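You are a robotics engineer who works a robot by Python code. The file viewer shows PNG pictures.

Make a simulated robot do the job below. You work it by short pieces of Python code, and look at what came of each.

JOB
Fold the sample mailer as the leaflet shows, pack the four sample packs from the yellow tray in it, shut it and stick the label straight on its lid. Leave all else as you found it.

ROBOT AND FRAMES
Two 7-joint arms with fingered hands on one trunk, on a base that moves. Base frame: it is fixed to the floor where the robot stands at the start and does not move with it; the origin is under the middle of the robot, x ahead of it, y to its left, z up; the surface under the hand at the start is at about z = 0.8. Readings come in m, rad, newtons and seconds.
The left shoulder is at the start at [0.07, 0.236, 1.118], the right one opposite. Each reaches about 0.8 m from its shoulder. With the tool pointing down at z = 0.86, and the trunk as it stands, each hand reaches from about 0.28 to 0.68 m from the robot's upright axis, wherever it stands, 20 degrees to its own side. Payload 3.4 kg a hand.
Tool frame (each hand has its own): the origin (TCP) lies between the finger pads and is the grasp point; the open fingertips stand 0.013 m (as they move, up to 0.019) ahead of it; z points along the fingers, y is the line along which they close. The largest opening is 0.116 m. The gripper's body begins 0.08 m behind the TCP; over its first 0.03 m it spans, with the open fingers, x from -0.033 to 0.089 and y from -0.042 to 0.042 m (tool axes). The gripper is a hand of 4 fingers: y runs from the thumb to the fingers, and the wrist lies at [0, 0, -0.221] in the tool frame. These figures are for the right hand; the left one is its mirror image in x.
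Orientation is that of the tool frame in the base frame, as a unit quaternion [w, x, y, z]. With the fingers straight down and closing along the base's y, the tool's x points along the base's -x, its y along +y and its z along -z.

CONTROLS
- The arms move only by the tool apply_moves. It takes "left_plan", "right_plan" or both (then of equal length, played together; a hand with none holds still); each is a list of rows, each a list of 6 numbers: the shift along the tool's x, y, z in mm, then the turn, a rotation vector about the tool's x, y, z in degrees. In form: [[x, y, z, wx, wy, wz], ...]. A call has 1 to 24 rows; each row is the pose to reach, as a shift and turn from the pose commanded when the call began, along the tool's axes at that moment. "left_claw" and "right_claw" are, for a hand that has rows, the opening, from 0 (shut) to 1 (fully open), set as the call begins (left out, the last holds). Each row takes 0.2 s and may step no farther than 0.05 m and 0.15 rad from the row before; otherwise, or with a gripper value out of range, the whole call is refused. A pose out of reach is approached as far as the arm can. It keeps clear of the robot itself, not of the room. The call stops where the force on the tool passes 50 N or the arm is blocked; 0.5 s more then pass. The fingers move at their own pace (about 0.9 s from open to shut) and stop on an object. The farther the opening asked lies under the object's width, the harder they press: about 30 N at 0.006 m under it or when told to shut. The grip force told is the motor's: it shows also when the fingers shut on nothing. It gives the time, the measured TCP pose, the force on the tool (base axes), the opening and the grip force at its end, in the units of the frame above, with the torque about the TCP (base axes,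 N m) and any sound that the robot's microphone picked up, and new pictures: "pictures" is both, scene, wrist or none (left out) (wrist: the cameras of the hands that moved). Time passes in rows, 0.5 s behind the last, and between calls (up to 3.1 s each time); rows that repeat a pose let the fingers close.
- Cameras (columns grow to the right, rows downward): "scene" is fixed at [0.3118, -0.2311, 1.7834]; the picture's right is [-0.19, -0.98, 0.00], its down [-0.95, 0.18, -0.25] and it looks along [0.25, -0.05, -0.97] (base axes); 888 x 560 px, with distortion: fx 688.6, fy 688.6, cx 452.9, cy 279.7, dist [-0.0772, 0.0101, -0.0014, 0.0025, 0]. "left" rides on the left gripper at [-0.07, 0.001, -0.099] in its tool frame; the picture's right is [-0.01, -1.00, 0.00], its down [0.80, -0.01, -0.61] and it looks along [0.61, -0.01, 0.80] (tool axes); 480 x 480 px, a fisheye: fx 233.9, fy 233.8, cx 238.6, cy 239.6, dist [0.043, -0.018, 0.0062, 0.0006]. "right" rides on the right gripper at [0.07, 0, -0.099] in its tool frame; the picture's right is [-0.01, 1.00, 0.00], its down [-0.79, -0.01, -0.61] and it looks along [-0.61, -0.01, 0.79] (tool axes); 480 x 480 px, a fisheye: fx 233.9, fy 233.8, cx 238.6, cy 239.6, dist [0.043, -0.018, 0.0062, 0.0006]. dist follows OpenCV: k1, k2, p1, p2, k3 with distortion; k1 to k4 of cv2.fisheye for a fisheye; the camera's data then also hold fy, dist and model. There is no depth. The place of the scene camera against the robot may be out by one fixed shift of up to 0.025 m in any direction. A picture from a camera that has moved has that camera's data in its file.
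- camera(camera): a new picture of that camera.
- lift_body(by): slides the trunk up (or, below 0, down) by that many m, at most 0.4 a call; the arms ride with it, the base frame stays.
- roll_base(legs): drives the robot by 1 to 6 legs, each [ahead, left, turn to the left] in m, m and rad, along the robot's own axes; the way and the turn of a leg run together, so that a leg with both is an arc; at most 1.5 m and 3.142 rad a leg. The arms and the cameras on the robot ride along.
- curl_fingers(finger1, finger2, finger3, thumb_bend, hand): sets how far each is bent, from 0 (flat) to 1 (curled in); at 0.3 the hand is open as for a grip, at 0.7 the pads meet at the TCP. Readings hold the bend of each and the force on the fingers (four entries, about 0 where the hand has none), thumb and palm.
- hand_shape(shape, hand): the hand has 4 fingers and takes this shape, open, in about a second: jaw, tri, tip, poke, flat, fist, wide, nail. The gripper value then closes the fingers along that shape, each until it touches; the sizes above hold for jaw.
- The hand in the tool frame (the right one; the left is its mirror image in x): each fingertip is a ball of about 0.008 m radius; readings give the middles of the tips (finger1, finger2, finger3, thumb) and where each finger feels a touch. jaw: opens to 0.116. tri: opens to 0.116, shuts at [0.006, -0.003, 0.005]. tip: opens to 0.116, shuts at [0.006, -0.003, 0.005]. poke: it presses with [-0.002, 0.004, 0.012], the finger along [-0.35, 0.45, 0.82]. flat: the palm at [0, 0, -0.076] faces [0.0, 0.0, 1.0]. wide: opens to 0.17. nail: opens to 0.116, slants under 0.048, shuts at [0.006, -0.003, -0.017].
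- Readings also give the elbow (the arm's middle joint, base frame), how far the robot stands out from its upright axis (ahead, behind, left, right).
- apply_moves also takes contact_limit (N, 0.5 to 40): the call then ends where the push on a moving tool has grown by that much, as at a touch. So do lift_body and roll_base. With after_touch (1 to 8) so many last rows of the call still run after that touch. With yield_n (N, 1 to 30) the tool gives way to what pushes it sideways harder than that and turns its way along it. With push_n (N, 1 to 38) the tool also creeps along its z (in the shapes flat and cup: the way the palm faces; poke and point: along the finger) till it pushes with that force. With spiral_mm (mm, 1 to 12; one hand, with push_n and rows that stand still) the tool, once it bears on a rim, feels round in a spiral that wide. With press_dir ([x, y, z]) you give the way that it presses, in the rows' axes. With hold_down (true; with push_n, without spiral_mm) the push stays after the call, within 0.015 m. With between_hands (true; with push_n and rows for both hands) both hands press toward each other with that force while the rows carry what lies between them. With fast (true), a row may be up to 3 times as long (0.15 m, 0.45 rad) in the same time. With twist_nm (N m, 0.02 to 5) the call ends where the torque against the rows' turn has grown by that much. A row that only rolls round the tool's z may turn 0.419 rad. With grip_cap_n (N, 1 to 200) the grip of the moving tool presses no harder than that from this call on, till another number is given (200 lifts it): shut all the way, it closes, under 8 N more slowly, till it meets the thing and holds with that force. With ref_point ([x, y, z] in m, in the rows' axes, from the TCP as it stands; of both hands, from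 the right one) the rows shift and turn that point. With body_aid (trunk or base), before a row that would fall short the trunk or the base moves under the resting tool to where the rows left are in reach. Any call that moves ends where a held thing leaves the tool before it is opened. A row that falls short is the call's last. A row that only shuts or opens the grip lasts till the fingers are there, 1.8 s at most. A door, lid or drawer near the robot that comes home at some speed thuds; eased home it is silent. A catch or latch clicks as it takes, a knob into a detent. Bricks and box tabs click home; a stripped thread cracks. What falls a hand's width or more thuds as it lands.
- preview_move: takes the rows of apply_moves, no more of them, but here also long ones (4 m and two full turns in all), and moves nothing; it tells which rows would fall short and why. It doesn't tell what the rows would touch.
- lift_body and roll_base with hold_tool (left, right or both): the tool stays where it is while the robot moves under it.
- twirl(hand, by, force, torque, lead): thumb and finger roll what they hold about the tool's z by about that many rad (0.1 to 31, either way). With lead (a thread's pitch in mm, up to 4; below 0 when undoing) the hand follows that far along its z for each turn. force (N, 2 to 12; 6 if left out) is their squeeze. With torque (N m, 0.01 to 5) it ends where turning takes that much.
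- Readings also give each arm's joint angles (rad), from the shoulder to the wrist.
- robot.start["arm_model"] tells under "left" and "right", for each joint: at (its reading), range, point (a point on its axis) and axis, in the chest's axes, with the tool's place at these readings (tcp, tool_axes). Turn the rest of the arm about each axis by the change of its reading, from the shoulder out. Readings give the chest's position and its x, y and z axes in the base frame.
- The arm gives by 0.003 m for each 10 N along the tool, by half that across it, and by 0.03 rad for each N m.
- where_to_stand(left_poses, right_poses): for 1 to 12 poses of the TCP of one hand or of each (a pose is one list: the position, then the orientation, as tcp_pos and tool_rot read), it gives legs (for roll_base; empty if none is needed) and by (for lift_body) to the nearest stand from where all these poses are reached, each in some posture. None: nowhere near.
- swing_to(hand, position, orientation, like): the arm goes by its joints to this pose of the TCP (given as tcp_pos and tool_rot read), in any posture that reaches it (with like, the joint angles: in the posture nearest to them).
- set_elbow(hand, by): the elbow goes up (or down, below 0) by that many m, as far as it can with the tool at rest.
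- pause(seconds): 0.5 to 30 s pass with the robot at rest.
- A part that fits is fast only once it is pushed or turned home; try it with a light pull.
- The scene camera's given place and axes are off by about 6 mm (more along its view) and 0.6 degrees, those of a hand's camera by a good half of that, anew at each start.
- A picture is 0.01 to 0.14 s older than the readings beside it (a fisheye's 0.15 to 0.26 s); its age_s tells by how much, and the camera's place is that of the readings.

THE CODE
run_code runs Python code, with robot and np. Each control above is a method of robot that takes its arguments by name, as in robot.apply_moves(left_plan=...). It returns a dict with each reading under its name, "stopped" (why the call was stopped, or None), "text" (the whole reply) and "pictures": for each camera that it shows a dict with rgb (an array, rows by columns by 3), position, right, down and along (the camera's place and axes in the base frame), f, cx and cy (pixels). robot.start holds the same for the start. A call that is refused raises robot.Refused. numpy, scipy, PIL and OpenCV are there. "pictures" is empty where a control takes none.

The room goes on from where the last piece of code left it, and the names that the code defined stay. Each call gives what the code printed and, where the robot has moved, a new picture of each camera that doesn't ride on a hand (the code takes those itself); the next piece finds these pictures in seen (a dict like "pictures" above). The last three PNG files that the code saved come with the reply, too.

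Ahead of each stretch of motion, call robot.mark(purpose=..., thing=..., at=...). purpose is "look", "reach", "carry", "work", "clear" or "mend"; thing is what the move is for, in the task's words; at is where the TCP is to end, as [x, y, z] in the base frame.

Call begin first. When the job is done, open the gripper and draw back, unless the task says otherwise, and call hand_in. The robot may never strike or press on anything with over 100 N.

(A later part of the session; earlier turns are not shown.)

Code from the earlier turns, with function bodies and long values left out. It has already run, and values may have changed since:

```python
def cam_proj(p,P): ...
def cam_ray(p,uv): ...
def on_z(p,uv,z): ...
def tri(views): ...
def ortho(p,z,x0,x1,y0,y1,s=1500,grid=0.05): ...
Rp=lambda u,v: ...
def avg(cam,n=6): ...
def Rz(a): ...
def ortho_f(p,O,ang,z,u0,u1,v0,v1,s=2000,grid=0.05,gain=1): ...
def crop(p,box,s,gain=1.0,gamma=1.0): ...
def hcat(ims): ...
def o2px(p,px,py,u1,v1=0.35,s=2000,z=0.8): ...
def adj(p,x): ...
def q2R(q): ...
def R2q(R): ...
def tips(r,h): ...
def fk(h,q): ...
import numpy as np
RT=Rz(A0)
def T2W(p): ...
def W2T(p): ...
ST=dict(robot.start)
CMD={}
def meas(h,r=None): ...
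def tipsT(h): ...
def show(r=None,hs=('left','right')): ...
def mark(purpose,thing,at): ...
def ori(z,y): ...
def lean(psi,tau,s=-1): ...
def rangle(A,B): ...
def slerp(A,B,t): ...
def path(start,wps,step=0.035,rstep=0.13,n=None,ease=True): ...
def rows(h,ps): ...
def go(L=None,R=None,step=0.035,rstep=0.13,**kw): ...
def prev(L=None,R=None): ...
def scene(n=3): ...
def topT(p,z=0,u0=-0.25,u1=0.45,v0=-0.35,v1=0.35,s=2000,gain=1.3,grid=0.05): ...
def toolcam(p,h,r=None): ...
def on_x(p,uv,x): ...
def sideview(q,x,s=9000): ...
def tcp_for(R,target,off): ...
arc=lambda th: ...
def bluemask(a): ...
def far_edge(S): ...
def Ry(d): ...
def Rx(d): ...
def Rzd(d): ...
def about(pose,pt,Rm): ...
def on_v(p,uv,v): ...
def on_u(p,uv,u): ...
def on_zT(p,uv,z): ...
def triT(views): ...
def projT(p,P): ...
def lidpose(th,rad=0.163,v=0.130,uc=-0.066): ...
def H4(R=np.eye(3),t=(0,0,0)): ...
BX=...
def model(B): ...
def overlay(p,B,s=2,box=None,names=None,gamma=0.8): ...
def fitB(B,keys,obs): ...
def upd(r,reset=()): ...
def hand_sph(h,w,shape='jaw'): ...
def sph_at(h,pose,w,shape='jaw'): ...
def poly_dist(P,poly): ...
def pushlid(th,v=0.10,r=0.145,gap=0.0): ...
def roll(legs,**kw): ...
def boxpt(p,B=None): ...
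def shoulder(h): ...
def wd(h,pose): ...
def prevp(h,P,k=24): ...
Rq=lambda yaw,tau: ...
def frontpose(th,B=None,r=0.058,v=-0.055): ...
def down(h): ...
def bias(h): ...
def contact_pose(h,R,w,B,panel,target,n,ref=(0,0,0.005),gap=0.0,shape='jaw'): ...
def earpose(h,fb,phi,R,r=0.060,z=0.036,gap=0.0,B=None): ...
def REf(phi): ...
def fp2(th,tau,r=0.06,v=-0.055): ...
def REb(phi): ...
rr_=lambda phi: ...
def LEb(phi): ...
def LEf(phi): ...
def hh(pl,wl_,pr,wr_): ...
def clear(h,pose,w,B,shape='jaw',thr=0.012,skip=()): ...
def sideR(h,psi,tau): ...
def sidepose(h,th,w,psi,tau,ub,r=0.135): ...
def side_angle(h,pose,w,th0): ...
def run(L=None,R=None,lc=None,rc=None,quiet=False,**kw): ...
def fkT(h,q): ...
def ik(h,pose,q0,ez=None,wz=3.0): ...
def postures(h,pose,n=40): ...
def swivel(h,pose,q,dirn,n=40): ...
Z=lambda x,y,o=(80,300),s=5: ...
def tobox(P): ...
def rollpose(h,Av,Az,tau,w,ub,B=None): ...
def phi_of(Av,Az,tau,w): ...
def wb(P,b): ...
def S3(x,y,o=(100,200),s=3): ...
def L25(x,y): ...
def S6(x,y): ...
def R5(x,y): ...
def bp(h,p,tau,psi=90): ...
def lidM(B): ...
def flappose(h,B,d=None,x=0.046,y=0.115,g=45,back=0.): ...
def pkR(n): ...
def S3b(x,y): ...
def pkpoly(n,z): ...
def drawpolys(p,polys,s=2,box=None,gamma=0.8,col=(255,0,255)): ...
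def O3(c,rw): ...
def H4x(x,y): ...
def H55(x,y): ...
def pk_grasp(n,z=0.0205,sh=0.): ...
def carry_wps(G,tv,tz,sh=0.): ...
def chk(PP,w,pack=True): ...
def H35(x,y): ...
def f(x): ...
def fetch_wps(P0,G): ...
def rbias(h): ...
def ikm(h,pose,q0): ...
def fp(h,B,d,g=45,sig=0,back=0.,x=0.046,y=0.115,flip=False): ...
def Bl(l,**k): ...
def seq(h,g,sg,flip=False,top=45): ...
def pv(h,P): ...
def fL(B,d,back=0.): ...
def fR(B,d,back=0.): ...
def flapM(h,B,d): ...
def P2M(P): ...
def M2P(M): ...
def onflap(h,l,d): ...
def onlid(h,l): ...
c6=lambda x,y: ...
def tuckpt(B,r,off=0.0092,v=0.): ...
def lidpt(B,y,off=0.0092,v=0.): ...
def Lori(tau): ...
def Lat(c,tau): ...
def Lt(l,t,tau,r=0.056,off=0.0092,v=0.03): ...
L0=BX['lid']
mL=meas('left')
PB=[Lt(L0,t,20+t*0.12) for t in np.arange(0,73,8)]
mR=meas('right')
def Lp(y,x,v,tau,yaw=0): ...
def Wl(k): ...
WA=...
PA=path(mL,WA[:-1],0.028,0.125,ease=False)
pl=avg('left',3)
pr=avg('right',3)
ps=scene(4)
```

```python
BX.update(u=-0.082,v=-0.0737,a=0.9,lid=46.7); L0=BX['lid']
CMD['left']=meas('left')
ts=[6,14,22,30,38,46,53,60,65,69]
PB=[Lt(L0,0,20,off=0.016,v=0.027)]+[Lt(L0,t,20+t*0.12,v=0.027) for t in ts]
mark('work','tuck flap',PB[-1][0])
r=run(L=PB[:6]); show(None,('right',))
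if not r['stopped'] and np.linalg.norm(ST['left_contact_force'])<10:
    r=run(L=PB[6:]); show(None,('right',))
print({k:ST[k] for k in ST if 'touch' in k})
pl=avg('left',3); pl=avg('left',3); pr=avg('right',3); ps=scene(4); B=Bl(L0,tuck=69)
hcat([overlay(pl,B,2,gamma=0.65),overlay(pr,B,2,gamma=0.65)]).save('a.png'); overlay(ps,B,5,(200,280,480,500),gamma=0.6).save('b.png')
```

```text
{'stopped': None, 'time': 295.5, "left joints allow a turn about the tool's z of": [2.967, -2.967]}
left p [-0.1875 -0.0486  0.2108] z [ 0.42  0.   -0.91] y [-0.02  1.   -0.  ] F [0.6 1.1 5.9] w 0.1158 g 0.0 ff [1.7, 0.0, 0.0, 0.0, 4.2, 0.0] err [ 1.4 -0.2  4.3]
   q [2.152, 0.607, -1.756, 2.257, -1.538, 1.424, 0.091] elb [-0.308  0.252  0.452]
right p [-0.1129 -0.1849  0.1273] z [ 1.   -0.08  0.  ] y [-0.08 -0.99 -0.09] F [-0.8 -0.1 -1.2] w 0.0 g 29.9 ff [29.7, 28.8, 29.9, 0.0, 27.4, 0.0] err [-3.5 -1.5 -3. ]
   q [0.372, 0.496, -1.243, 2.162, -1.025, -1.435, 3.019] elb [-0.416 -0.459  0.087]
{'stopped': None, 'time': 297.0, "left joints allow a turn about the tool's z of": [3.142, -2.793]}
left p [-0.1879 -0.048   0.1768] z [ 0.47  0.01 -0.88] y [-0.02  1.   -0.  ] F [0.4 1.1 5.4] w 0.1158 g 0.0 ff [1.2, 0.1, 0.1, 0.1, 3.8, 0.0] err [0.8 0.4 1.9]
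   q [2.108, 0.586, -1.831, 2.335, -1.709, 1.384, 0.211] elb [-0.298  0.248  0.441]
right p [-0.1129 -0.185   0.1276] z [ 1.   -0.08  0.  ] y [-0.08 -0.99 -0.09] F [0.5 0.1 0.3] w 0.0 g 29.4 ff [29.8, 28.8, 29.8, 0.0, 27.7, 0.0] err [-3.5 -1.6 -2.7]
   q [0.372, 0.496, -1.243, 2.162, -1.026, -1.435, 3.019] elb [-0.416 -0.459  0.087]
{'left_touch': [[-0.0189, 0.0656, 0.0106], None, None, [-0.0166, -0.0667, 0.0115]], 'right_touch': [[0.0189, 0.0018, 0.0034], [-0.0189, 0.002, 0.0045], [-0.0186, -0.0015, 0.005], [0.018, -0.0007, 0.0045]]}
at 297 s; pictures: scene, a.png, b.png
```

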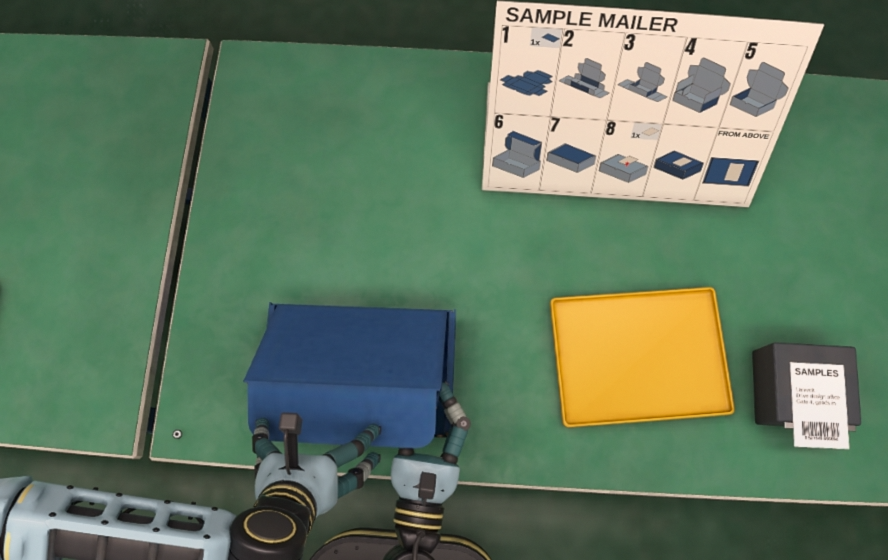

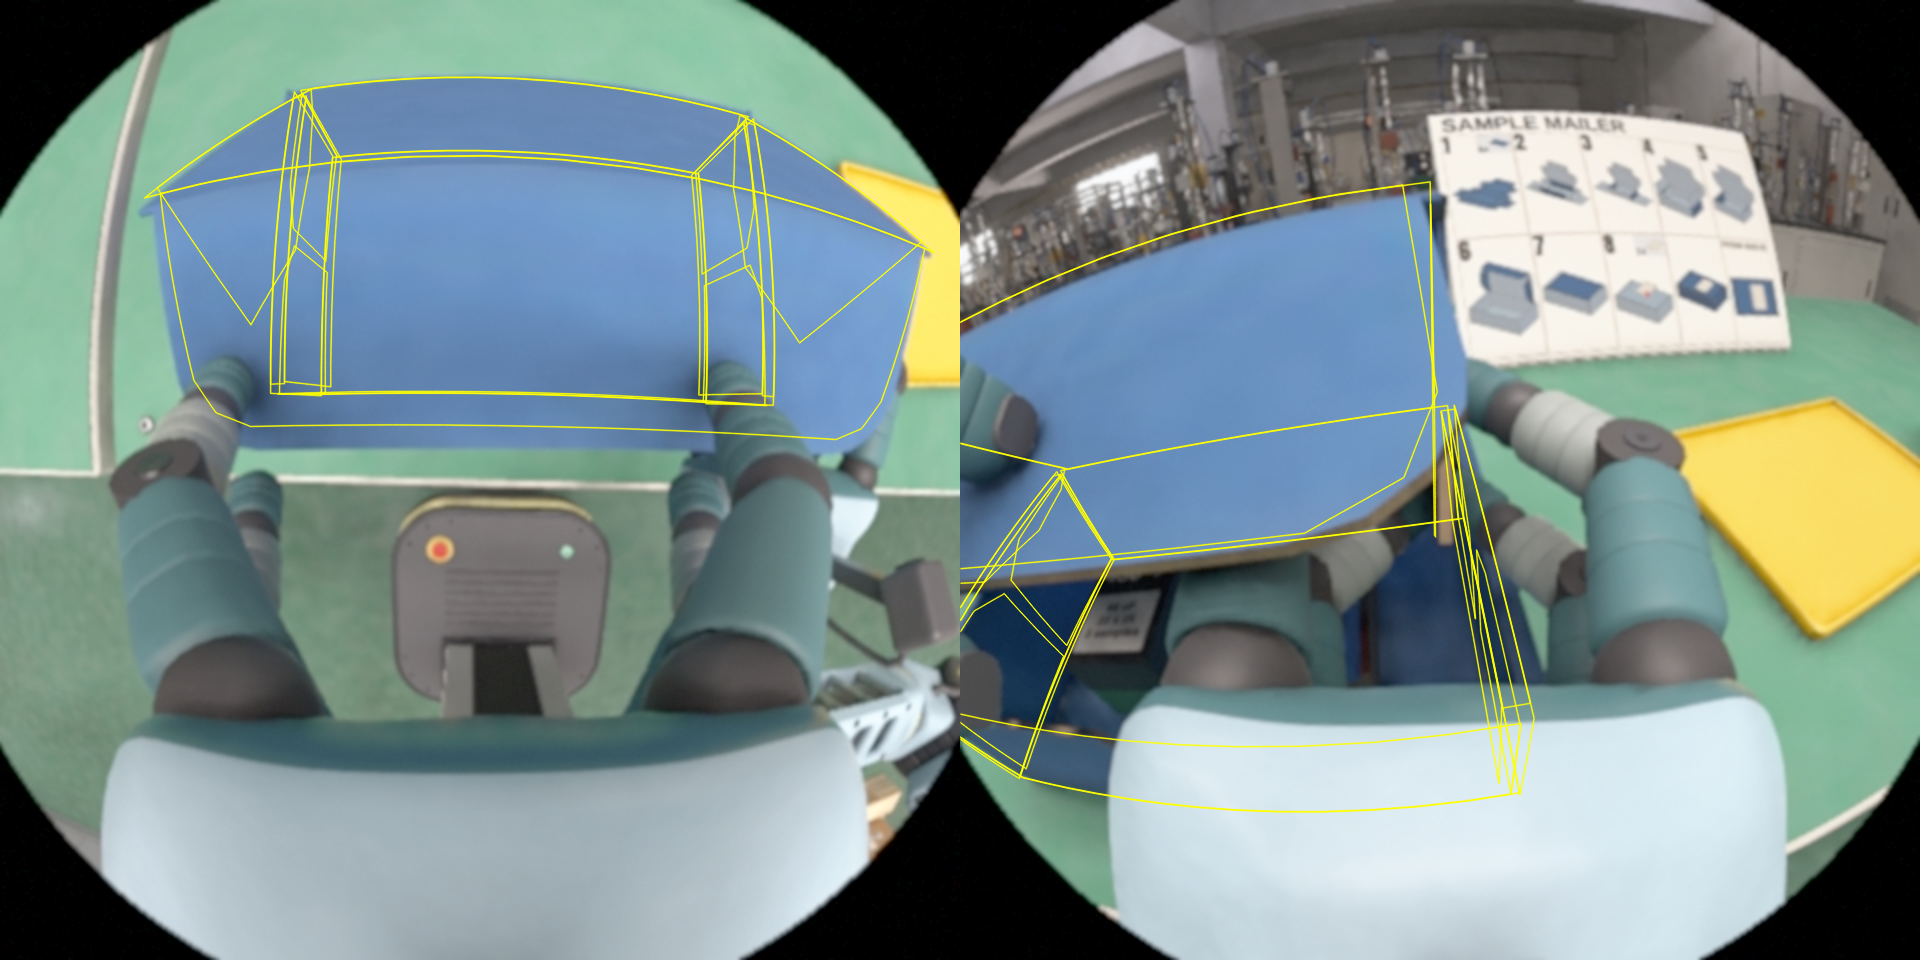

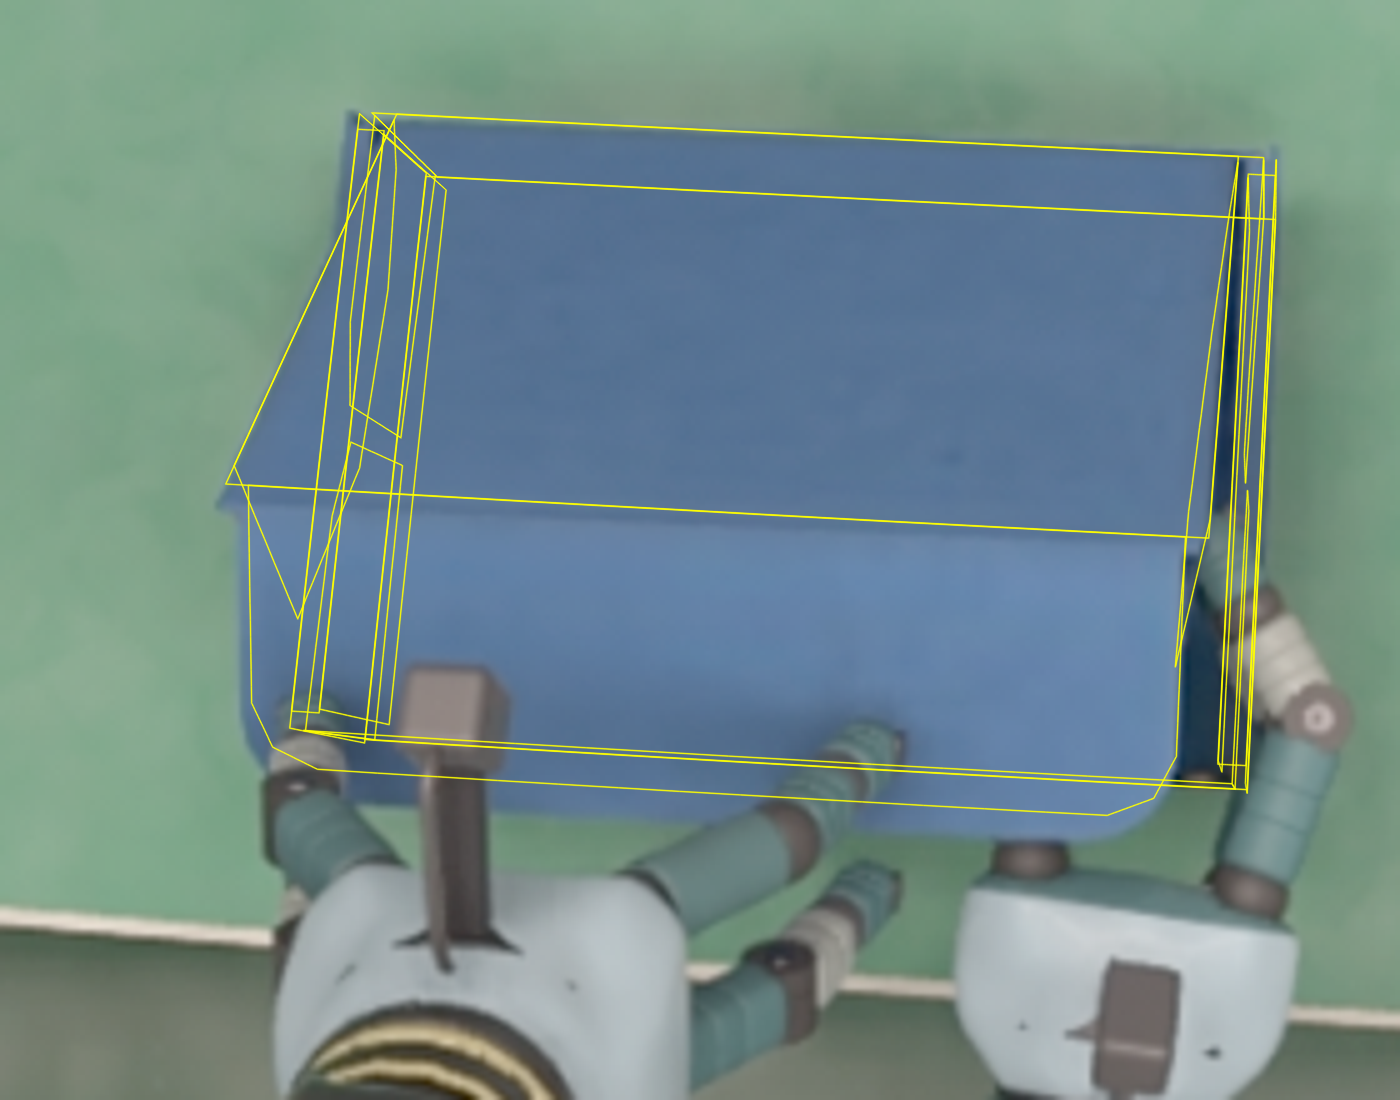

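```python
print([k for k in ST if 'torque' in k.lower()])
for h in('left','right'):
    for k in ST:
        if k.startswith(h) and 'torque' in k.lower(): print(k,(np.array(ST[k])@RT).round(2))
crop(ps,(220,280,480,480),6,gamma=0.6).save('a.png')
hcat([crop(pl,(0,0,480,280),2,gamma=0.7),crop(pr,(0,60,320,380),2.5,gamma=0.6)]).save('b.png')
print(tobox(tipsT('left')).round(4))
```

```text
['left_torque', 'right_torque']
left_torque [-0.16 -0.1   0.03]
right_torque [-0.   -0.23  0.07]
[[-0.0861  0.0939  0.1822]
 [-0.1196  0.0932  0.1632]
 [-0.1199 -0.0386  0.1634]
 [-0.0878 -0.0386  0.1819]]
at 297 s; pictures: a.png, b.png
```

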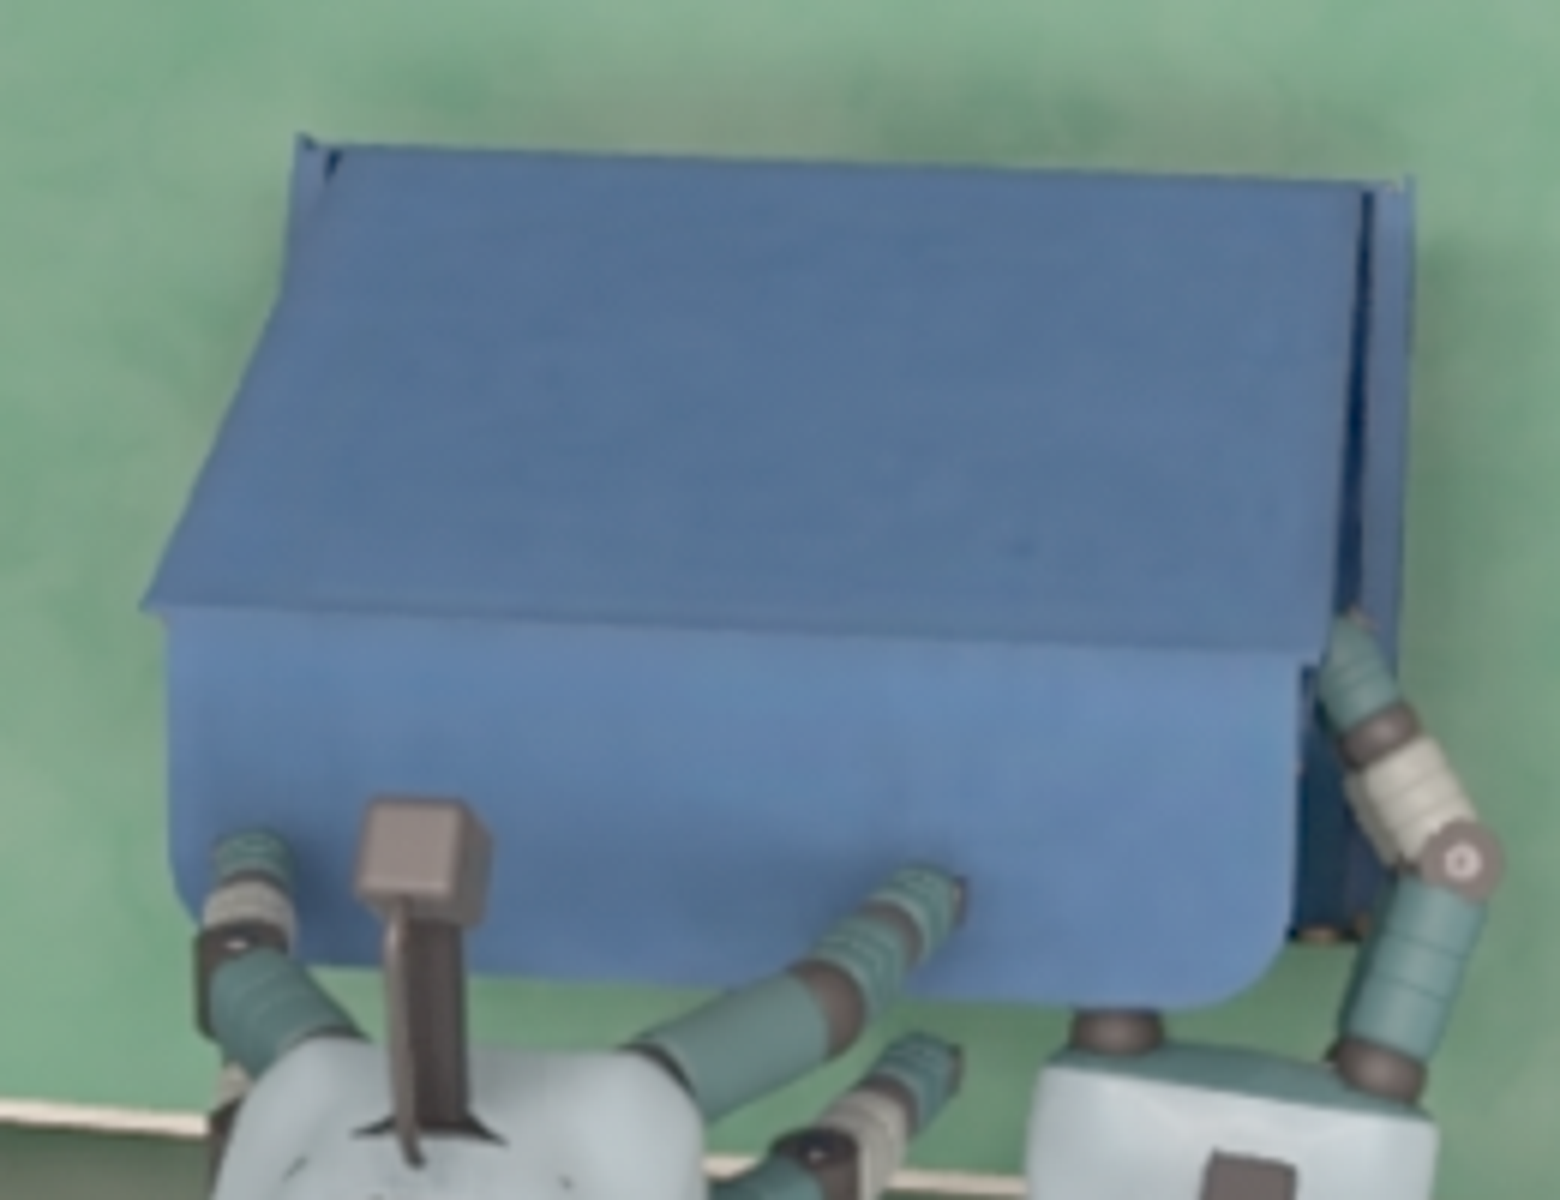

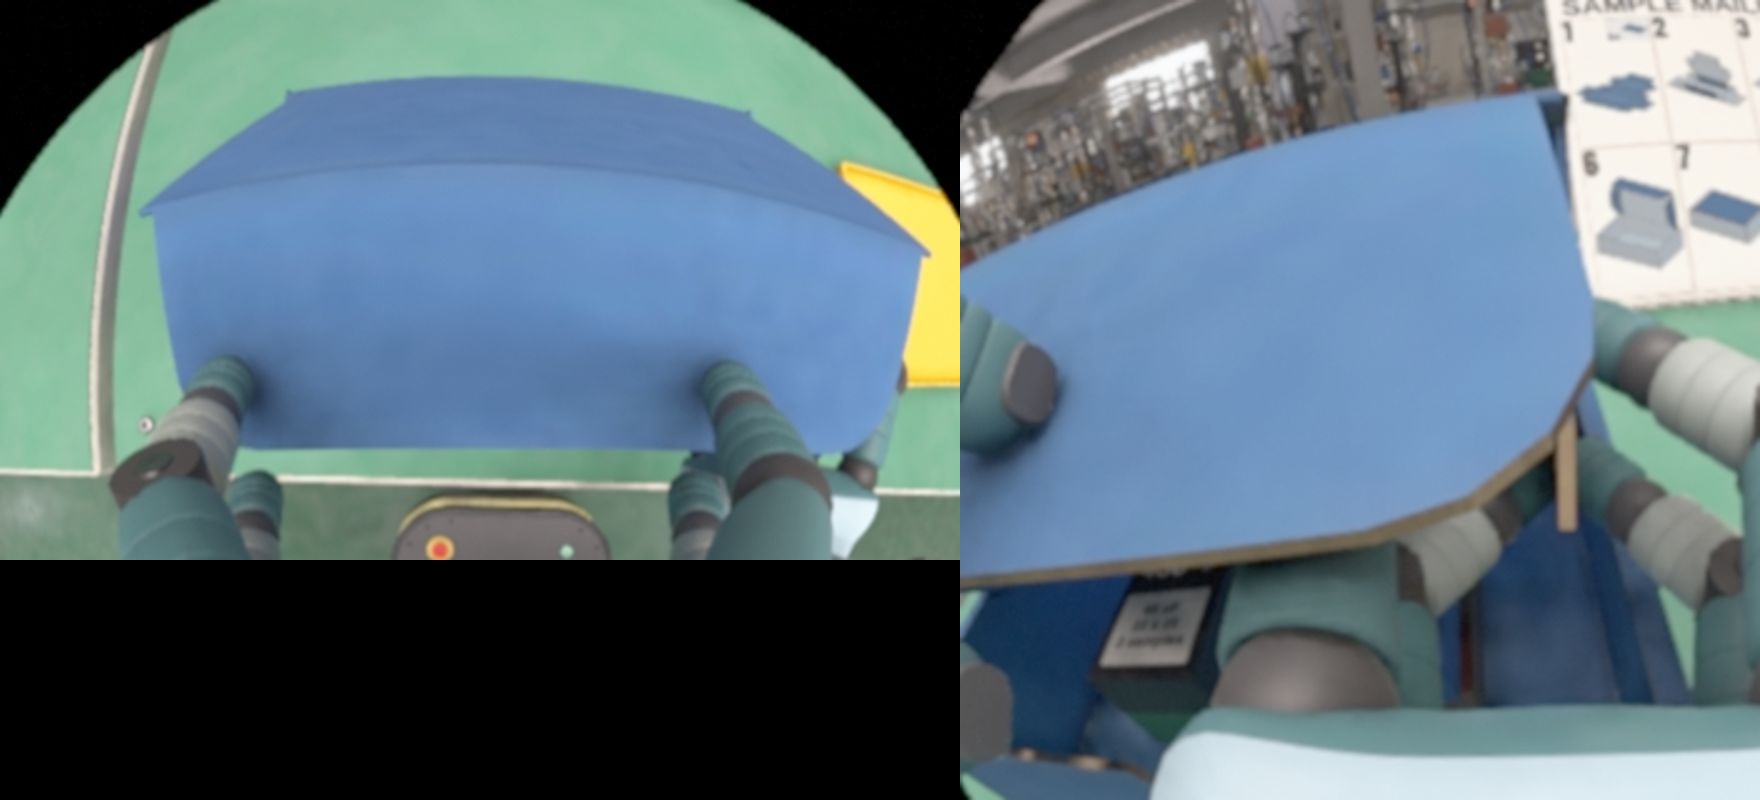

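```python
BX['tuck']=64
obs=[(ps,'sL',2,c6(305,137)),(ps,'sR',1,c6(1407,182)),(ps,'lid',1,c6(148,604)),(ps,'lid',2,c6(1320,657)),(ps,'tuck',4,c6(1203,1006))]
fitB(BX,['u','v','a','lid'],obs[:4])
tl=tipsT('left')[[0,3]]
def tuckcoord(P,B):
    M=lidM(B)@H4(np.eye(3),(.164,0,0))@H4(Ry(-B['tuck'])); return (np.linalg.inv(M)@np.r_[P,1])[:3]
for t in (56,60,64,68):
    B=Bl(BX['lid'],tuck=t); print(t,[tuckcoord(P,B).round(4) for P in tl],projT(ps,model(B)['tuck'][4])[0]-obs[4][3],projT(pr,model(B)['tuck'][4])[0].round(1),projT(pl,model(B)['tuck'][3:5].mean(0))[0].round(1))
def Rori(lean_,yaw=0): a=np.radians(lean_); return Rzd(BX['a']+yaw)@ori([0,np.sin(a),-np.cos(a)],[1,0,0])
def Rat(c,lean_=30,yaw=0): R=Rori(lean_,yaw); return (c-R@np.array([-0.019,-0.066,0.005]),R)
mR=meas('right'); CMD['right']=mR
pre=Rat(lidpt(BX,0.108,0.022,-0.03))
bz=lambda d:Rzd(BX['a'])@np.array(d)
WR=[(mR[0]+bz([-0.03,-0.006,-0.004]),mR[1]),(mR[0]+bz([-0.048,-0.025,-0.006]),slerp(mR[1],pre[1],0.03)),(mR[0]+bz([-0.046,-0.08,-0.003]),slerp(mR[1],pre[1],0.12)),(boxpt((-0.03,-0.215,0.17)),slerp(mR[1],pre[1],0.4)),(boxpt((0.05,-0.16,0.21)),slerp(mR[1],pre[1],0.8)),(pre[0]+bz([0.005,-0.04,0.015]),pre[1]),pre]
PR=path(mR,WR,0.035,0.14,ease=False); print(len(PR)); prevp('right',PR+[Rat(lidpt(Bl(l),0.108,0.009,-0.03)) for l in (60,75,92)])
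B=Bl(BX['lid'],tuck=64,dR=91)
for i,P in enumerate(PR): w=0.04 if i<5 else 0.116; print(tobox(P[0]).round(3),wd('right',P),clear('right',P,w,B,thr=0.012),hh(meas('left'),0.116,P,w))
```

```text
{'u': np.float64(-0.0811), 'v': np.float64(-0.0722), 'a': np.float64(1.3121), 'lid': np.float64(48.7105)} [-0.4 -0.2 -0.7  0.2  0.2 -0.3  0.7  0.3]
56 [array([ 0.0504,  0.0931, -0.0039]), array([ 0.0531, -0.0394, -0.0043])] [-0.2979  0.9987] [148.8 256.7] [288.2 227.8]
60 [array([ 0.0501,  0.0931, -0.0074]), array([ 0.0527, -0.0394, -0.008 ])] [-0.0507 -0.0647] [158.8 271.6] [286.5 224.4]
64 [array([ 0.0494,  0.0931, -0.0109]), array([ 0.052 , -0.0394, -0.0116])] [ 0.2036 -1.397 ] [167.3 282.3] [284.9 220.8]
68 [array([ 0.0485,  0.0931, -0.0143]), array([ 0.051 , -0.0394, -0.0152])] [ 0.4638 -2.9872] [174.5 289.6] [283.4 216.8]
18
right hand would fall short: row 4, 5, 6, 7, 8, 9, 10, 11, 12, 13 (row 4: joint 4, 7 at its end (1 is at the shoulder); short by 0.013 m and 0.087 rad; another posture of the arm reaches the last pose; with body_aid the robot looks for a place from which the rows are in reach)
[-0.066 -0.12   0.123] 0.305 {'tuck': (5, 14)} 0.02
[-0.082 -0.146  0.122] 0.271 {'tuck': (10, 13)} 0.041
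[-0.081 -0.179  0.124] 0.243 {} 0.075
[-0.073 -0.195  0.132] 0.227 {} 0.093
[-0.06  -0.201  0.143] 0.22 {} 0.102
[-0.048 -0.207  0.154] 0.222 {} 0.089
[-0.036 -0.212  0.165] 0.235 {} 0.097
[-0.023 -0.21   0.174] 0.255 {} 0.098
[-0.009 -0.201  0.18 ] 0.281 {} 0.095
[ 0.005 -0.191  0.187] 0.311 {'lid': (9, 10), 'dR': (10, 10)} 0.093
[ 0.018 -0.182  0.194] 0.344 {'lid': (6, 10), 'tuck': (12, 10), 'dR': (7, 10)} 0.094
[ 0.032 -0.172  0.201] 0.379 {'lid': (11, 10), 'dR': (11, 10)} 0.096
[ 0.046 -0.163  0.208] 0.416 {} 0.101
[ 0.058 -0.139  0.208] 0.449 {} 0.095
[ 0.07  -0.109  0.204] 0.483 {} 0.09
[ 0.082 -0.078  0.2  ] 0.519 {} 0.092
[ 0.09  -0.047  0.194] 0.546 {} 0.097
[ 0.086 -0.016  0.183] 0.548 {} 0.092
at 297 s; pictures: scene
```

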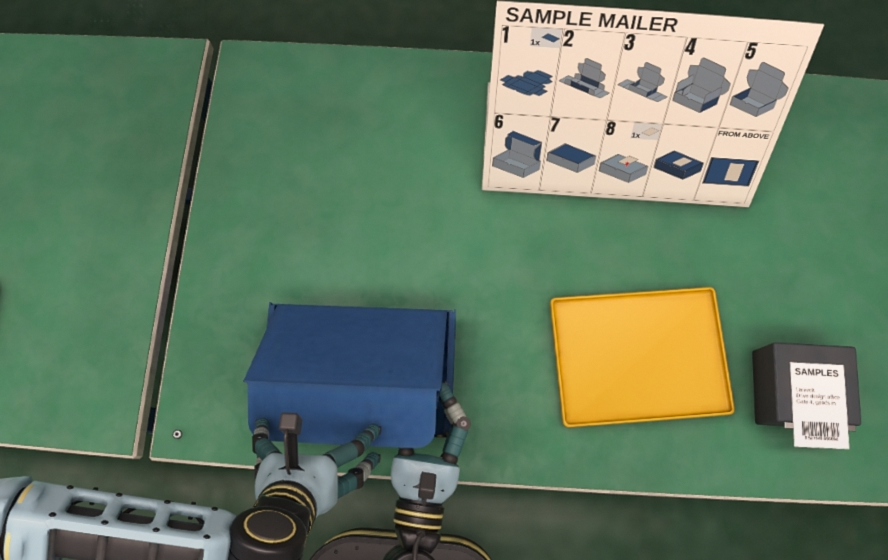

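```python
BX['tuck']=61
Rs=lambda f:slerp(mR[1],pre[1],f)
WR1=[(mR[0]+bz([-0.028,-0.006,-0.004]),mR[1]@Rzd(-2)),(mR[0]+bz([-0.046,-0.024,-0.006]),mR[1]@Rzd(-6)),(mR[0]+bz([-0.044,-0.068,-0.005]),mR[1]@Rzd(-12))]
WR2=[(boxpt((-0.035,-0.205,0.13)),Rs(0.12)@Rzd(-12)),(boxpt((0.035,-0.205,0.16)),Rs(0.42)@Rzd(-8)),(boxpt((0.085,-0.15,0.195)),Rs(0.8)),(pre[0]+bz([0.004,-0.04,0.012]),pre[1]),pre]
PR=path(mR,WR1+WR2,0.035,0.14,ease=False); print(len(PR)); prevp('right',PR+[Rat(lidpt(Bl(l),0.108,0.009,-0.03)) for l in (60,75,92)])
B=Bl(BX['lid'],tuck=62,dR=91)
for i,P in enumerate(path(mR,WR1+WR2,0.018,0.1,ease=False)): w=0.03 if i<9 else 0.116; print(tobox(P[0]).round(3),wd('right',P),clear('right',P,w,B,thr=0.012),hh(meas('left'),0.116,P,w))
```

```text
18
every row is in reach
[-0.051 -0.116  0.125] 0.315 {'tuck': (7, 15)} 0.022
[-0.067 -0.122  0.123] 0.304 {'tuck': (10, 14), 'dR': (9, 10)} 0.024
[-0.079 -0.135  0.122] 0.293 {'dR': (10, 10)} 0.032
[-0.08  -0.152  0.122] 0.283 {'sR': (12, 31), 's1R': (12, 31)} 0.047
[-0.079 -0.169  0.122] 0.275 {} 0.063
[-0.073 -0.183  0.124] 0.268 {} 0.078
[-0.058 -0.192  0.126] 0.261 {} 0.09
[-0.043 -0.201  0.129] 0.259 {} 0.101
[-0.029 -0.205  0.133] 0.258 {} 0.107
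[-0.017 -0.205  0.138] 0.259 {'dR': (10, 10)} 0.102
[-0.004 -0.205  0.143] 0.264 {'dR': (11, 10)} 0.106
[ 0.008 -0.205  0.148] 0.274 {} 0.111
[ 0.02  -0.205  0.154] 0.288 {} 0.117
[ 0.032 -0.205  0.159] 0.306 {} 0.123
[ 0.041 -0.199  0.164] 0.322 {} 0.123
[ 0.048 -0.191  0.169] 0.339 {'lid': (11, 10), 'dR': (11, 10)} 0.121
[ 0.055 -0.183  0.174] 0.359 {'lid': (11, 10), 'dR': (11, 10)} 0.119
[ 0.062 -0.175  0.179] 0.381 {} 0.118
[ 0.069 -0.167  0.184] 0.404 {} 0.118
[ 0.076 -0.16   0.189] 0.429 {} 0.118
[ 0.083 -0.152  0.194] 0.455 {} 0.12
[ 0.086 -0.137  0.195] 0.472 {} 0.114
[ 0.087 -0.119  0.195] 0.486 {} 0.107
[ 0.087 -0.102  0.195] 0.501 {} 0.102
[ 0.088 -0.084  0.195] 0.517 {} 0.098
[ 0.089 -0.067  0.195] 0.534 {} 0.097
[ 0.089 -0.049  0.193] 0.545 {} 0.096
[ 0.087 -0.033  0.188] 0.546 {} 0.093
[ 0.086 -0.016  0.183] 0.548 {} 0.092
at 297 s; pictures: scene
```

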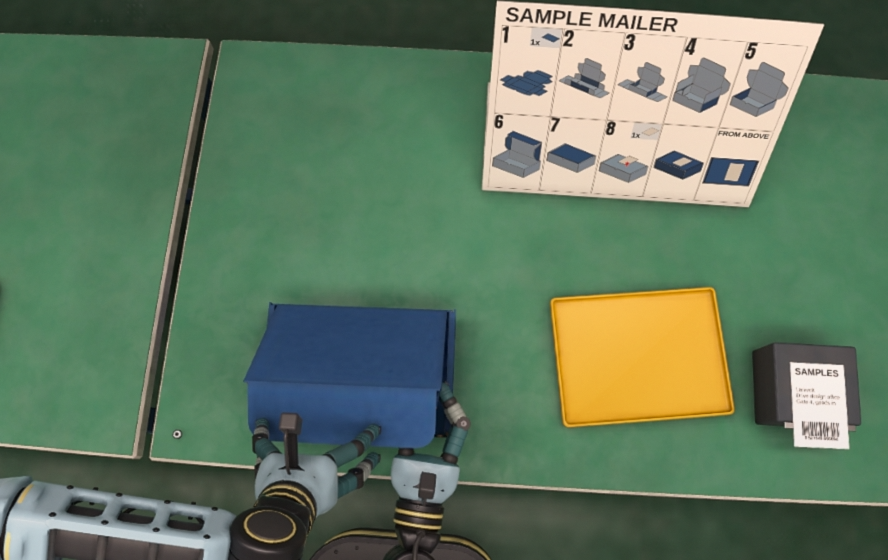

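```python
cL0=CMD['left'][0]+CMD['left'][1]@np.array([-0.019,0,0.005])
print(tuckcoord(cL0,BX).round(4))
VL=tuckcoord(cL0,BX)[1]
def Lk(l,t,tau,r=0.051,off=0.006): return Lat(tuckpt(Bl(l,tuck=t),r,off,VL),tau)
P1=path(mR,WR1,0.025,0.14,ease=False)
mark('clear','right dust flap',P1[-1][0])
r=run(L=[Lk(48.7,63,28.5),Lk(48.7,65,28.7)],R=[mR]*3+P1,rc=0.26)
pl=avg('left',3); pl=avg('left',3); pr=avg('right',3); ps=scene(4); B=Bl(49,tuck=65)
hcat([overlay(pl,B,2,gamma=0.65),overlay(pr,B,2,gamma=0.65)]).save('a.png'); overlay(ps,B,5,(200,280,480,500),gamma=0.6).save('b.png')
```

```text
[ 0.0523  0.0262 -0.0062]
{'stopped': None, 'time': 299.1, "left joints allow a turn about the tool's z of": [3.142, -2.793], "right joints allow a turn about the tool's z of": [0.175, -6.283]}
left p [-0.1855 -0.047   0.1726] z [ 0.48  0.01 -0.88] y [-0.03  1.    0.  ] F [-1.3 -0.5  1.4] w 0.116 g 0.0 ff [0.9, 0.0, 0.0, 0.0, 1.0, 0.1] err [1.  1.5 1.1]
   q [2.101, 0.579, -1.845, 2.335, -1.737, 1.384, 0.223] elb [-0.299  0.244  0.44 ]
right p [-0.1557 -0.2542  0.1235] z [ 1.   -0.08 -0.01] y [-0.08 -0.99  0.12] F [-0.6  0.3 -0.7] w 0.0307 g 0.1 ff [0.0, 0.0, 0.1, 0.0, 0.0, 0.1] err [-0.4 -0.3  0.9]
   q [0.204, 0.791, -1.196, 2.384, -1.086, -1.41, 2.913] elb [-0.462 -0.527  0.116]
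at 299 s; pictures: scene, a.png, b.png
```

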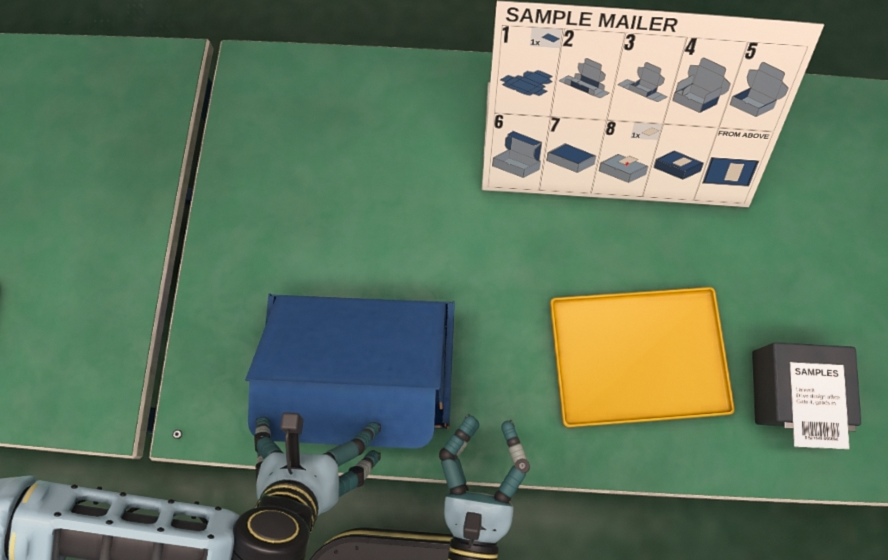

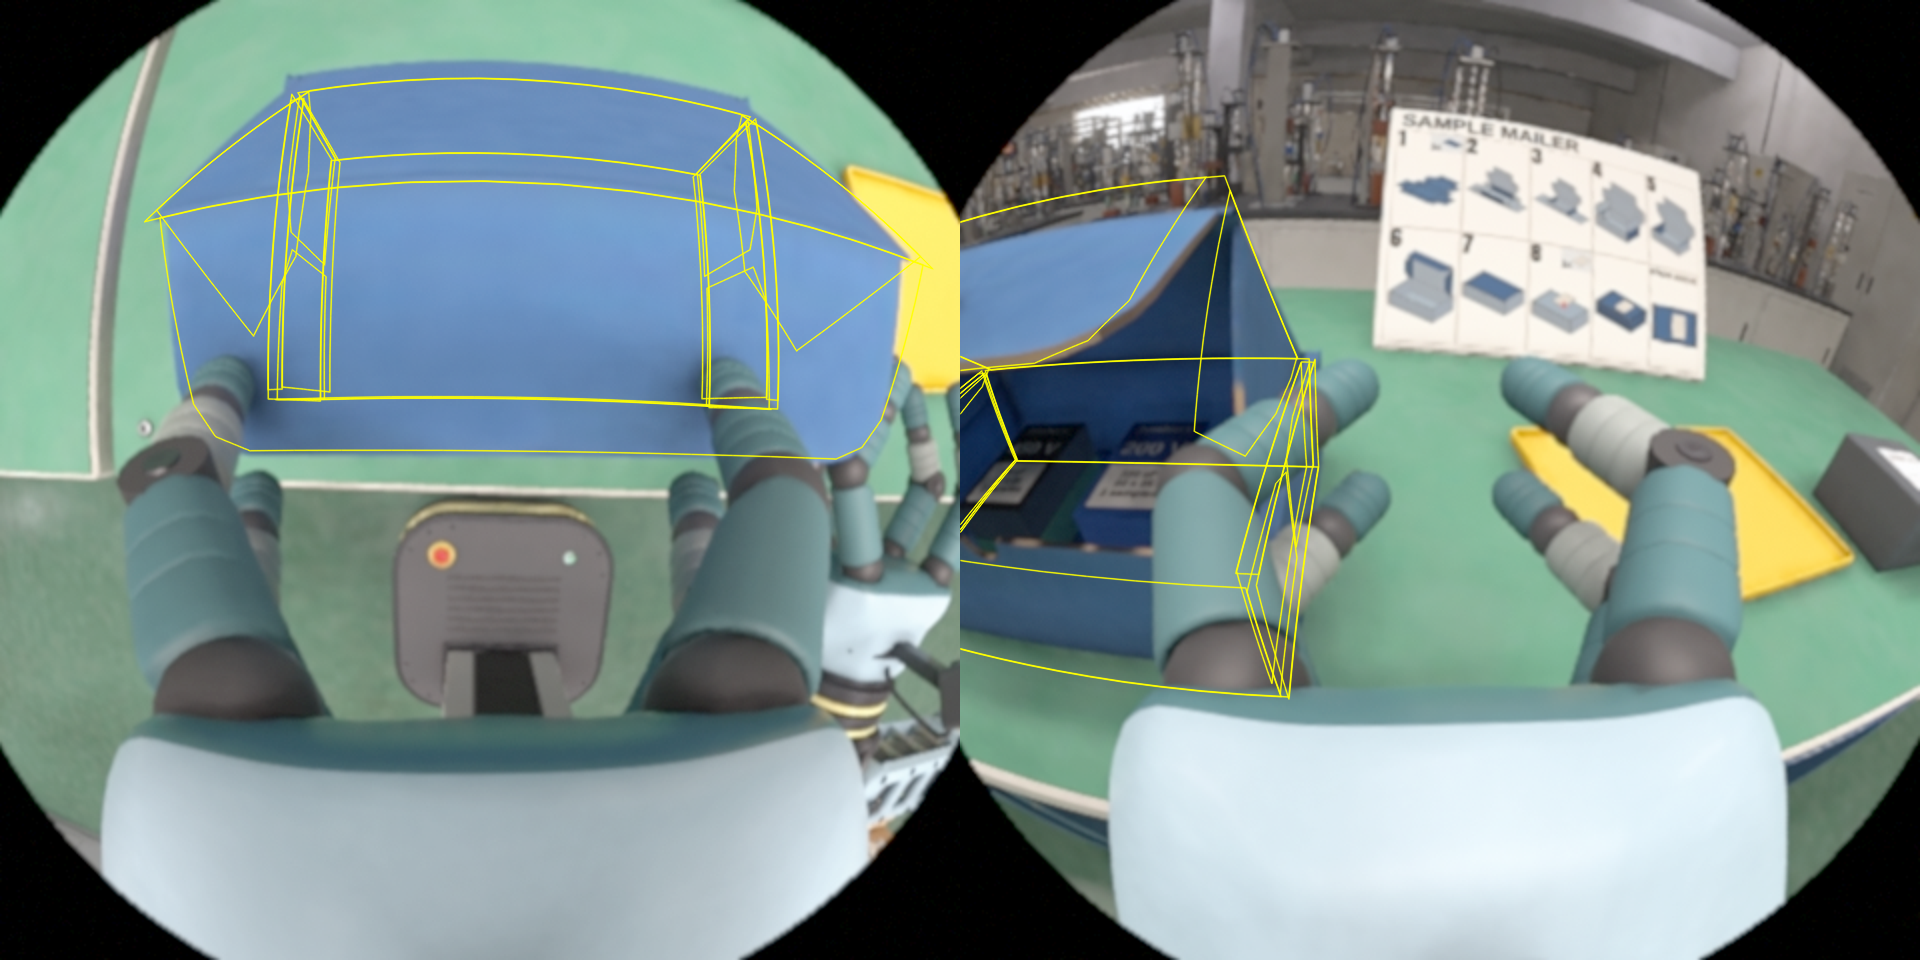

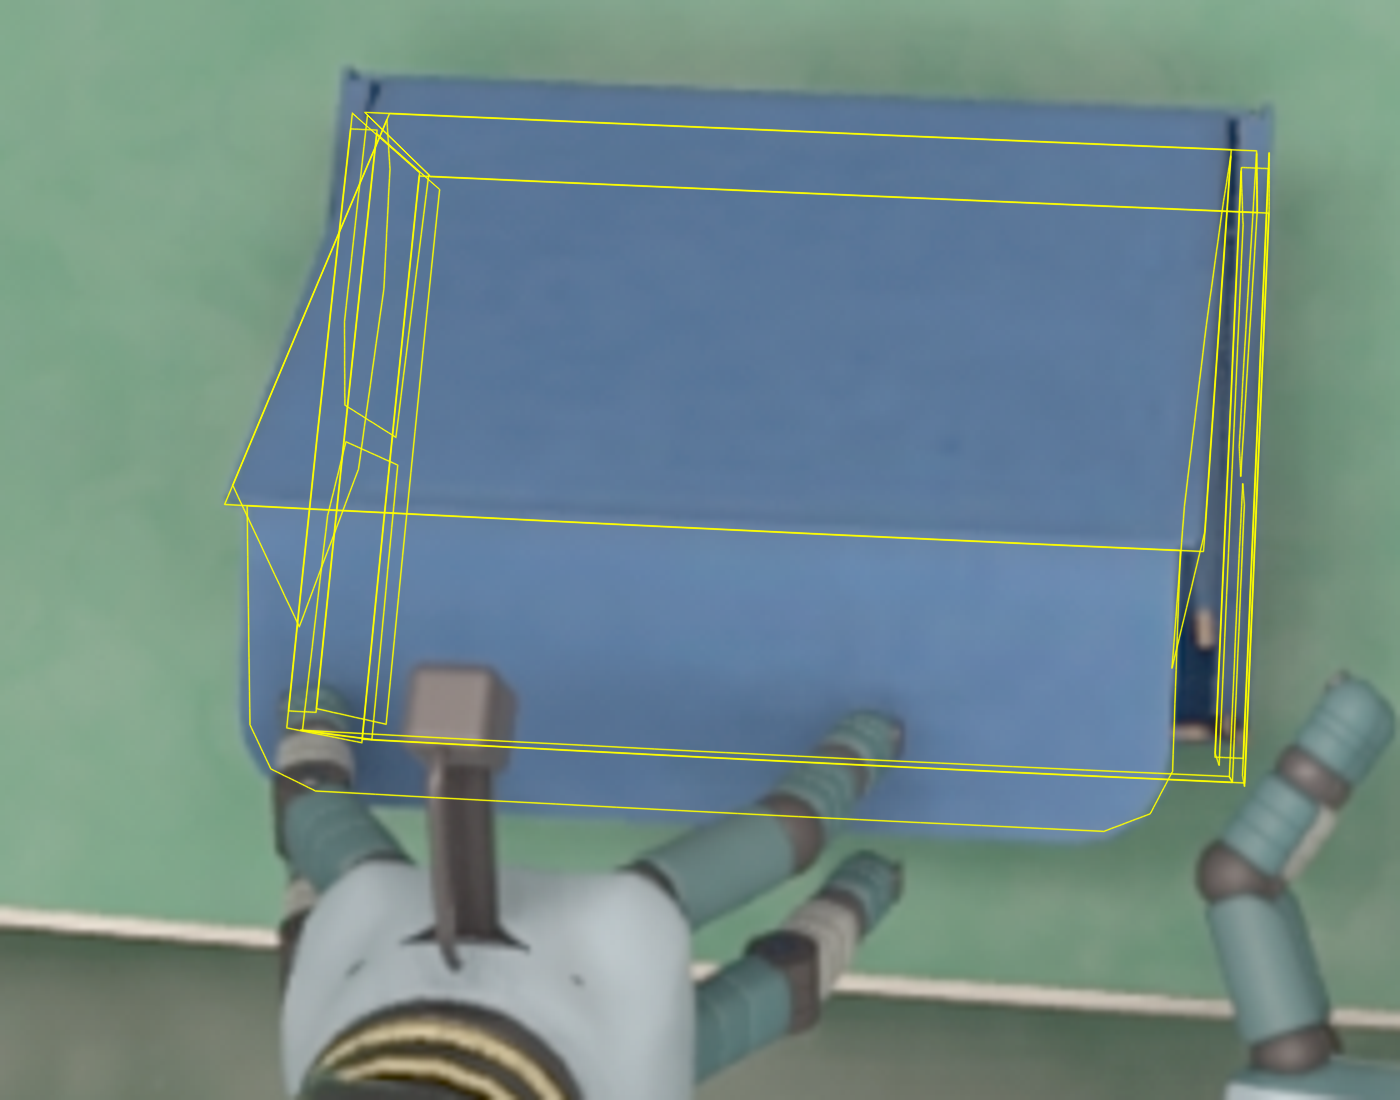

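```python
c5=lambda x,y:np.array([200+x/5-0.5,280+y/5-0.5])
BX.update(lid=55,tuck=42,dL=90,dR=90)
obs=[(ps,'sL',2,c5(348,69)),(ps,'sR',1,c5(1270,106)),(ps,'lid',1,c5(228,497)),(ps,'lid',2,c5(1203,545)),(ps,'tuck',4,c5(1100,843))]
fitB(BX,['u','v','a','lid','tuck'],obs)
for t in (42,46,50): print(t,[tuckcoord(P,Bl(BX['lid'],tuck=t)).round(4) for P in tipsT('left')[[0,3]]])
hcat([overlay(pl,BX,2,gamma=0.65),overlay(pr,BX,2,gamma=0.65)]).save('a.png')
qR=np.array(ST['right_joint angles']); mR=meas('right')
def Sori(fw,sd,yaw):
    z=np.array([np.tan(np.radians(fw)),np.tan(np.radians(sd)),-1.]); return Rzd(BX['a'])@ori(z,Rzd(yaw)@[0,-1,0])
def stoppose(fw,sd,yaw,w=0.0,zt=0.056,v=-0.01,gap=0.):
    R=Sori(fw,sd,yaw); S=hand_sph('right',w); Q=S[:,:3]@R.T@Rzd(BX['a']); tips=Q[[0,10,20,30]]; k=tips[:,0].argmin()
    p=np.array([0,v-tips[k,1],zt-tips[k,2]]); A=Q+p; low=A[:,2]<0.083
    du=(0.0847+S[low,3]-A[low,0]); j=np.where(low)[0][du.argmax()]; p[0]=du.max()+gap
    return (boxpt(p),R),int(j),round(float(A[j,2]),3)
for fw in (0,12,22):
  for sd in (20,35):
    for yaw in (0,20,40):
        P,j,zc=stoppose(fw,sd,yaw); q=qR
        for Q in path(mR,[(boxpt((0.06,-0.2,0.13)),slerp(mR[1],P[1],0.5)),P],0.1,0.5,ease=False): q,e,el,mg=ikm('right',Q,q)
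        print(fw,sd,yaw,j,zc,wd('right',P),clear('right',P,0,BX,thr=0.02),e,mg,q.round(2),el.round(2))
```

```text
{'u': np.float64(-0.0687), 'v': np.float64(-0.0706), 'a': np.float64(1.3724), 'lid': np.float64(54.3047), 'tuck': np.float64(41.933)} [ 0.8  0.2 -0.8  0.4  1.4  0.4 -0.7 -0.2 -0.7 -0.5]
42 [array([ 0.0505,  0.0922, -0.004 ]), array([ 0.0506, -0.0393, -0.0044])]
46 [array([ 0.0501,  0.0922, -0.0075]), array([ 0.0502, -0.0393, -0.0079])]
50 [array([ 0.0495,  0.0922, -0.011 ]), array([ 0.0495, -0.0393, -0.0114])]
0 20 0 24 0.078 0.601 {'back': (-1, 24), 'lid': (-1, 24)} 1.41 0.15 [ 1.39 -0.25 -0.85  0.2   1.11 -1.37  1.91] [-0.26 -0.27  0.3 ]
0 20 20 32 0.074 0.605 {'back': (-2, 33), 'lid': (-2, 33)} 1.7 0.15 [ 1.4  -0.25 -0.93  0.2   1.19 -1.35  1.55] [-0.26 -0.26  0.3 ]
0 20 40 32 0.074 0.609 {'back': (-4, 33), 'lid': (-4, 33)} 1.98 0.14 [ 1.41 -0.26 -0.99  0.2   1.26 -1.33  1.21] [-0.26 -0.26  0.3 ]
0 35 0 24 0.063 0.591 {'back': (-1, 25), 'lid': (-1, 25)} 0.77 0.17 [ 1.33 -0.17 -0.7   0.2   1.23 -1.33  1.76] [-0.25 -0.29  0.28]
0 35 20 32 0.075 0.595 {'back': (-2, 33), 'lid': (-2, 33)} 1.03 0.17 [ 1.35 -0.18 -0.82  0.2   1.36 -1.31  1.36] [-0.25 -0.28  0.28]
0 35 40 32 0.073 0.598 {'back': (-5, 33), 'lid': (-5, 33)} 1.21 0.17 [ 1.37 -0.18 -0.91  0.2   1.45 -1.29  0.99] [-0.25 -0.28  0.29]
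12 20 0 24 0.077 0.564 {'back': (-1, 24), 'lid': (-1, 24)} 0.0 0.29 [ 1.19 -0.11 -0.77  0.68  0.87 -1.38  2.05] [-0.26 -0.3   0.24]
12 20 20 32 0.073 0.566 {'back': (-5, 33), 'lid': (-5, 33)} 0.0 0.29 [ 1.24 -0.11 -0.88  0.63  0.98 -1.34  1.71] [-0.26 -0.3   0.25]
12 20 40 32 0.072 0.57 {'back': (-8, 33), 'lid': (-8, 33)} 0.0 0.28 [ 1.3  -0.12 -1.01  0.57  1.12 -1.29  1.39] [-0.25 -0.3   0.27]
12 35 0 25 0.079 0.559 {'back': (-1, 25), 'lid': (-1, 25), 'dR': (20, 28)} 0.0 0.39 [ 1.1  -0.02 -0.68  0.74  1.08 -1.29  1.9 ] [-0.26 -0.33  0.22]
12 35 20 32 0.073 0.561 {'back': (-5, 33), 'lid': (-5, 33)} 0.0 0.41 [ 1.16  0.01 -0.84  0.72  1.23 -1.24  1.54] [-0.26 -0.33  0.23]
12 35 40 32 0.072 0.563 {'back': (-8, 33), 'lid': (-9, 33)} 0.0 0.42 [ 1.21  0.02 -0.96  0.69  1.34 -1.2   1.21] [-0.26 -0.33  0.24]
22 20 0 24 0.077 0.535 {'back': (-2, 33), 'lid': (-2, 33)} 0.0 0.39 [ 1.06 -0.01 -0.79  1.    0.74 -1.33  2.15] [-0.27 -0.33  0.21]
22 20 20 32 0.071 0.536 {'back': (-8, 33), 'lid': (-8, 33)} 0.0 0.42 [ 1.12  0.02 -0.92  0.98  0.85 -1.28  1.88] [-0.26 -0.34  0.22]
22 20 40 33 0.08 0.55 {'back': (-3, 34), 'lid': (-4, 34)} 0.0 0.39 [ 1.2  -0.02 -1.    0.85  0.94 -1.22  1.54] [-0.26 -0.33  0.24]
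22 35 0 25 0.079 0.534 {'back': (-1, 25), 'lid': (-1, 25), 'dR': (18, 28)} 0.0 0.48 [ 1.    0.08 -0.75  1.01  1.   -1.19  1.97] [-0.28 -0.36  0.19]
22 35 20 32 0.072 0.533 {'back': (-8, 33), 'lid': (-8, 33)} 0.0 0.53 [ 1.07  0.13 -0.9   1.01  1.13 -1.13  1.67] [-0.27 -0.37  0.21]
22 35 40 33 0.081 0.545 {'back': (-2, 34), 'lid': (-4, 34)} 0.0 0.51 [ 1.16  0.11 -1.01  0.9   1.24 -1.07  1.34] [-0.26 -0.36  0.23]
at 299 s; pictures: a.png
```

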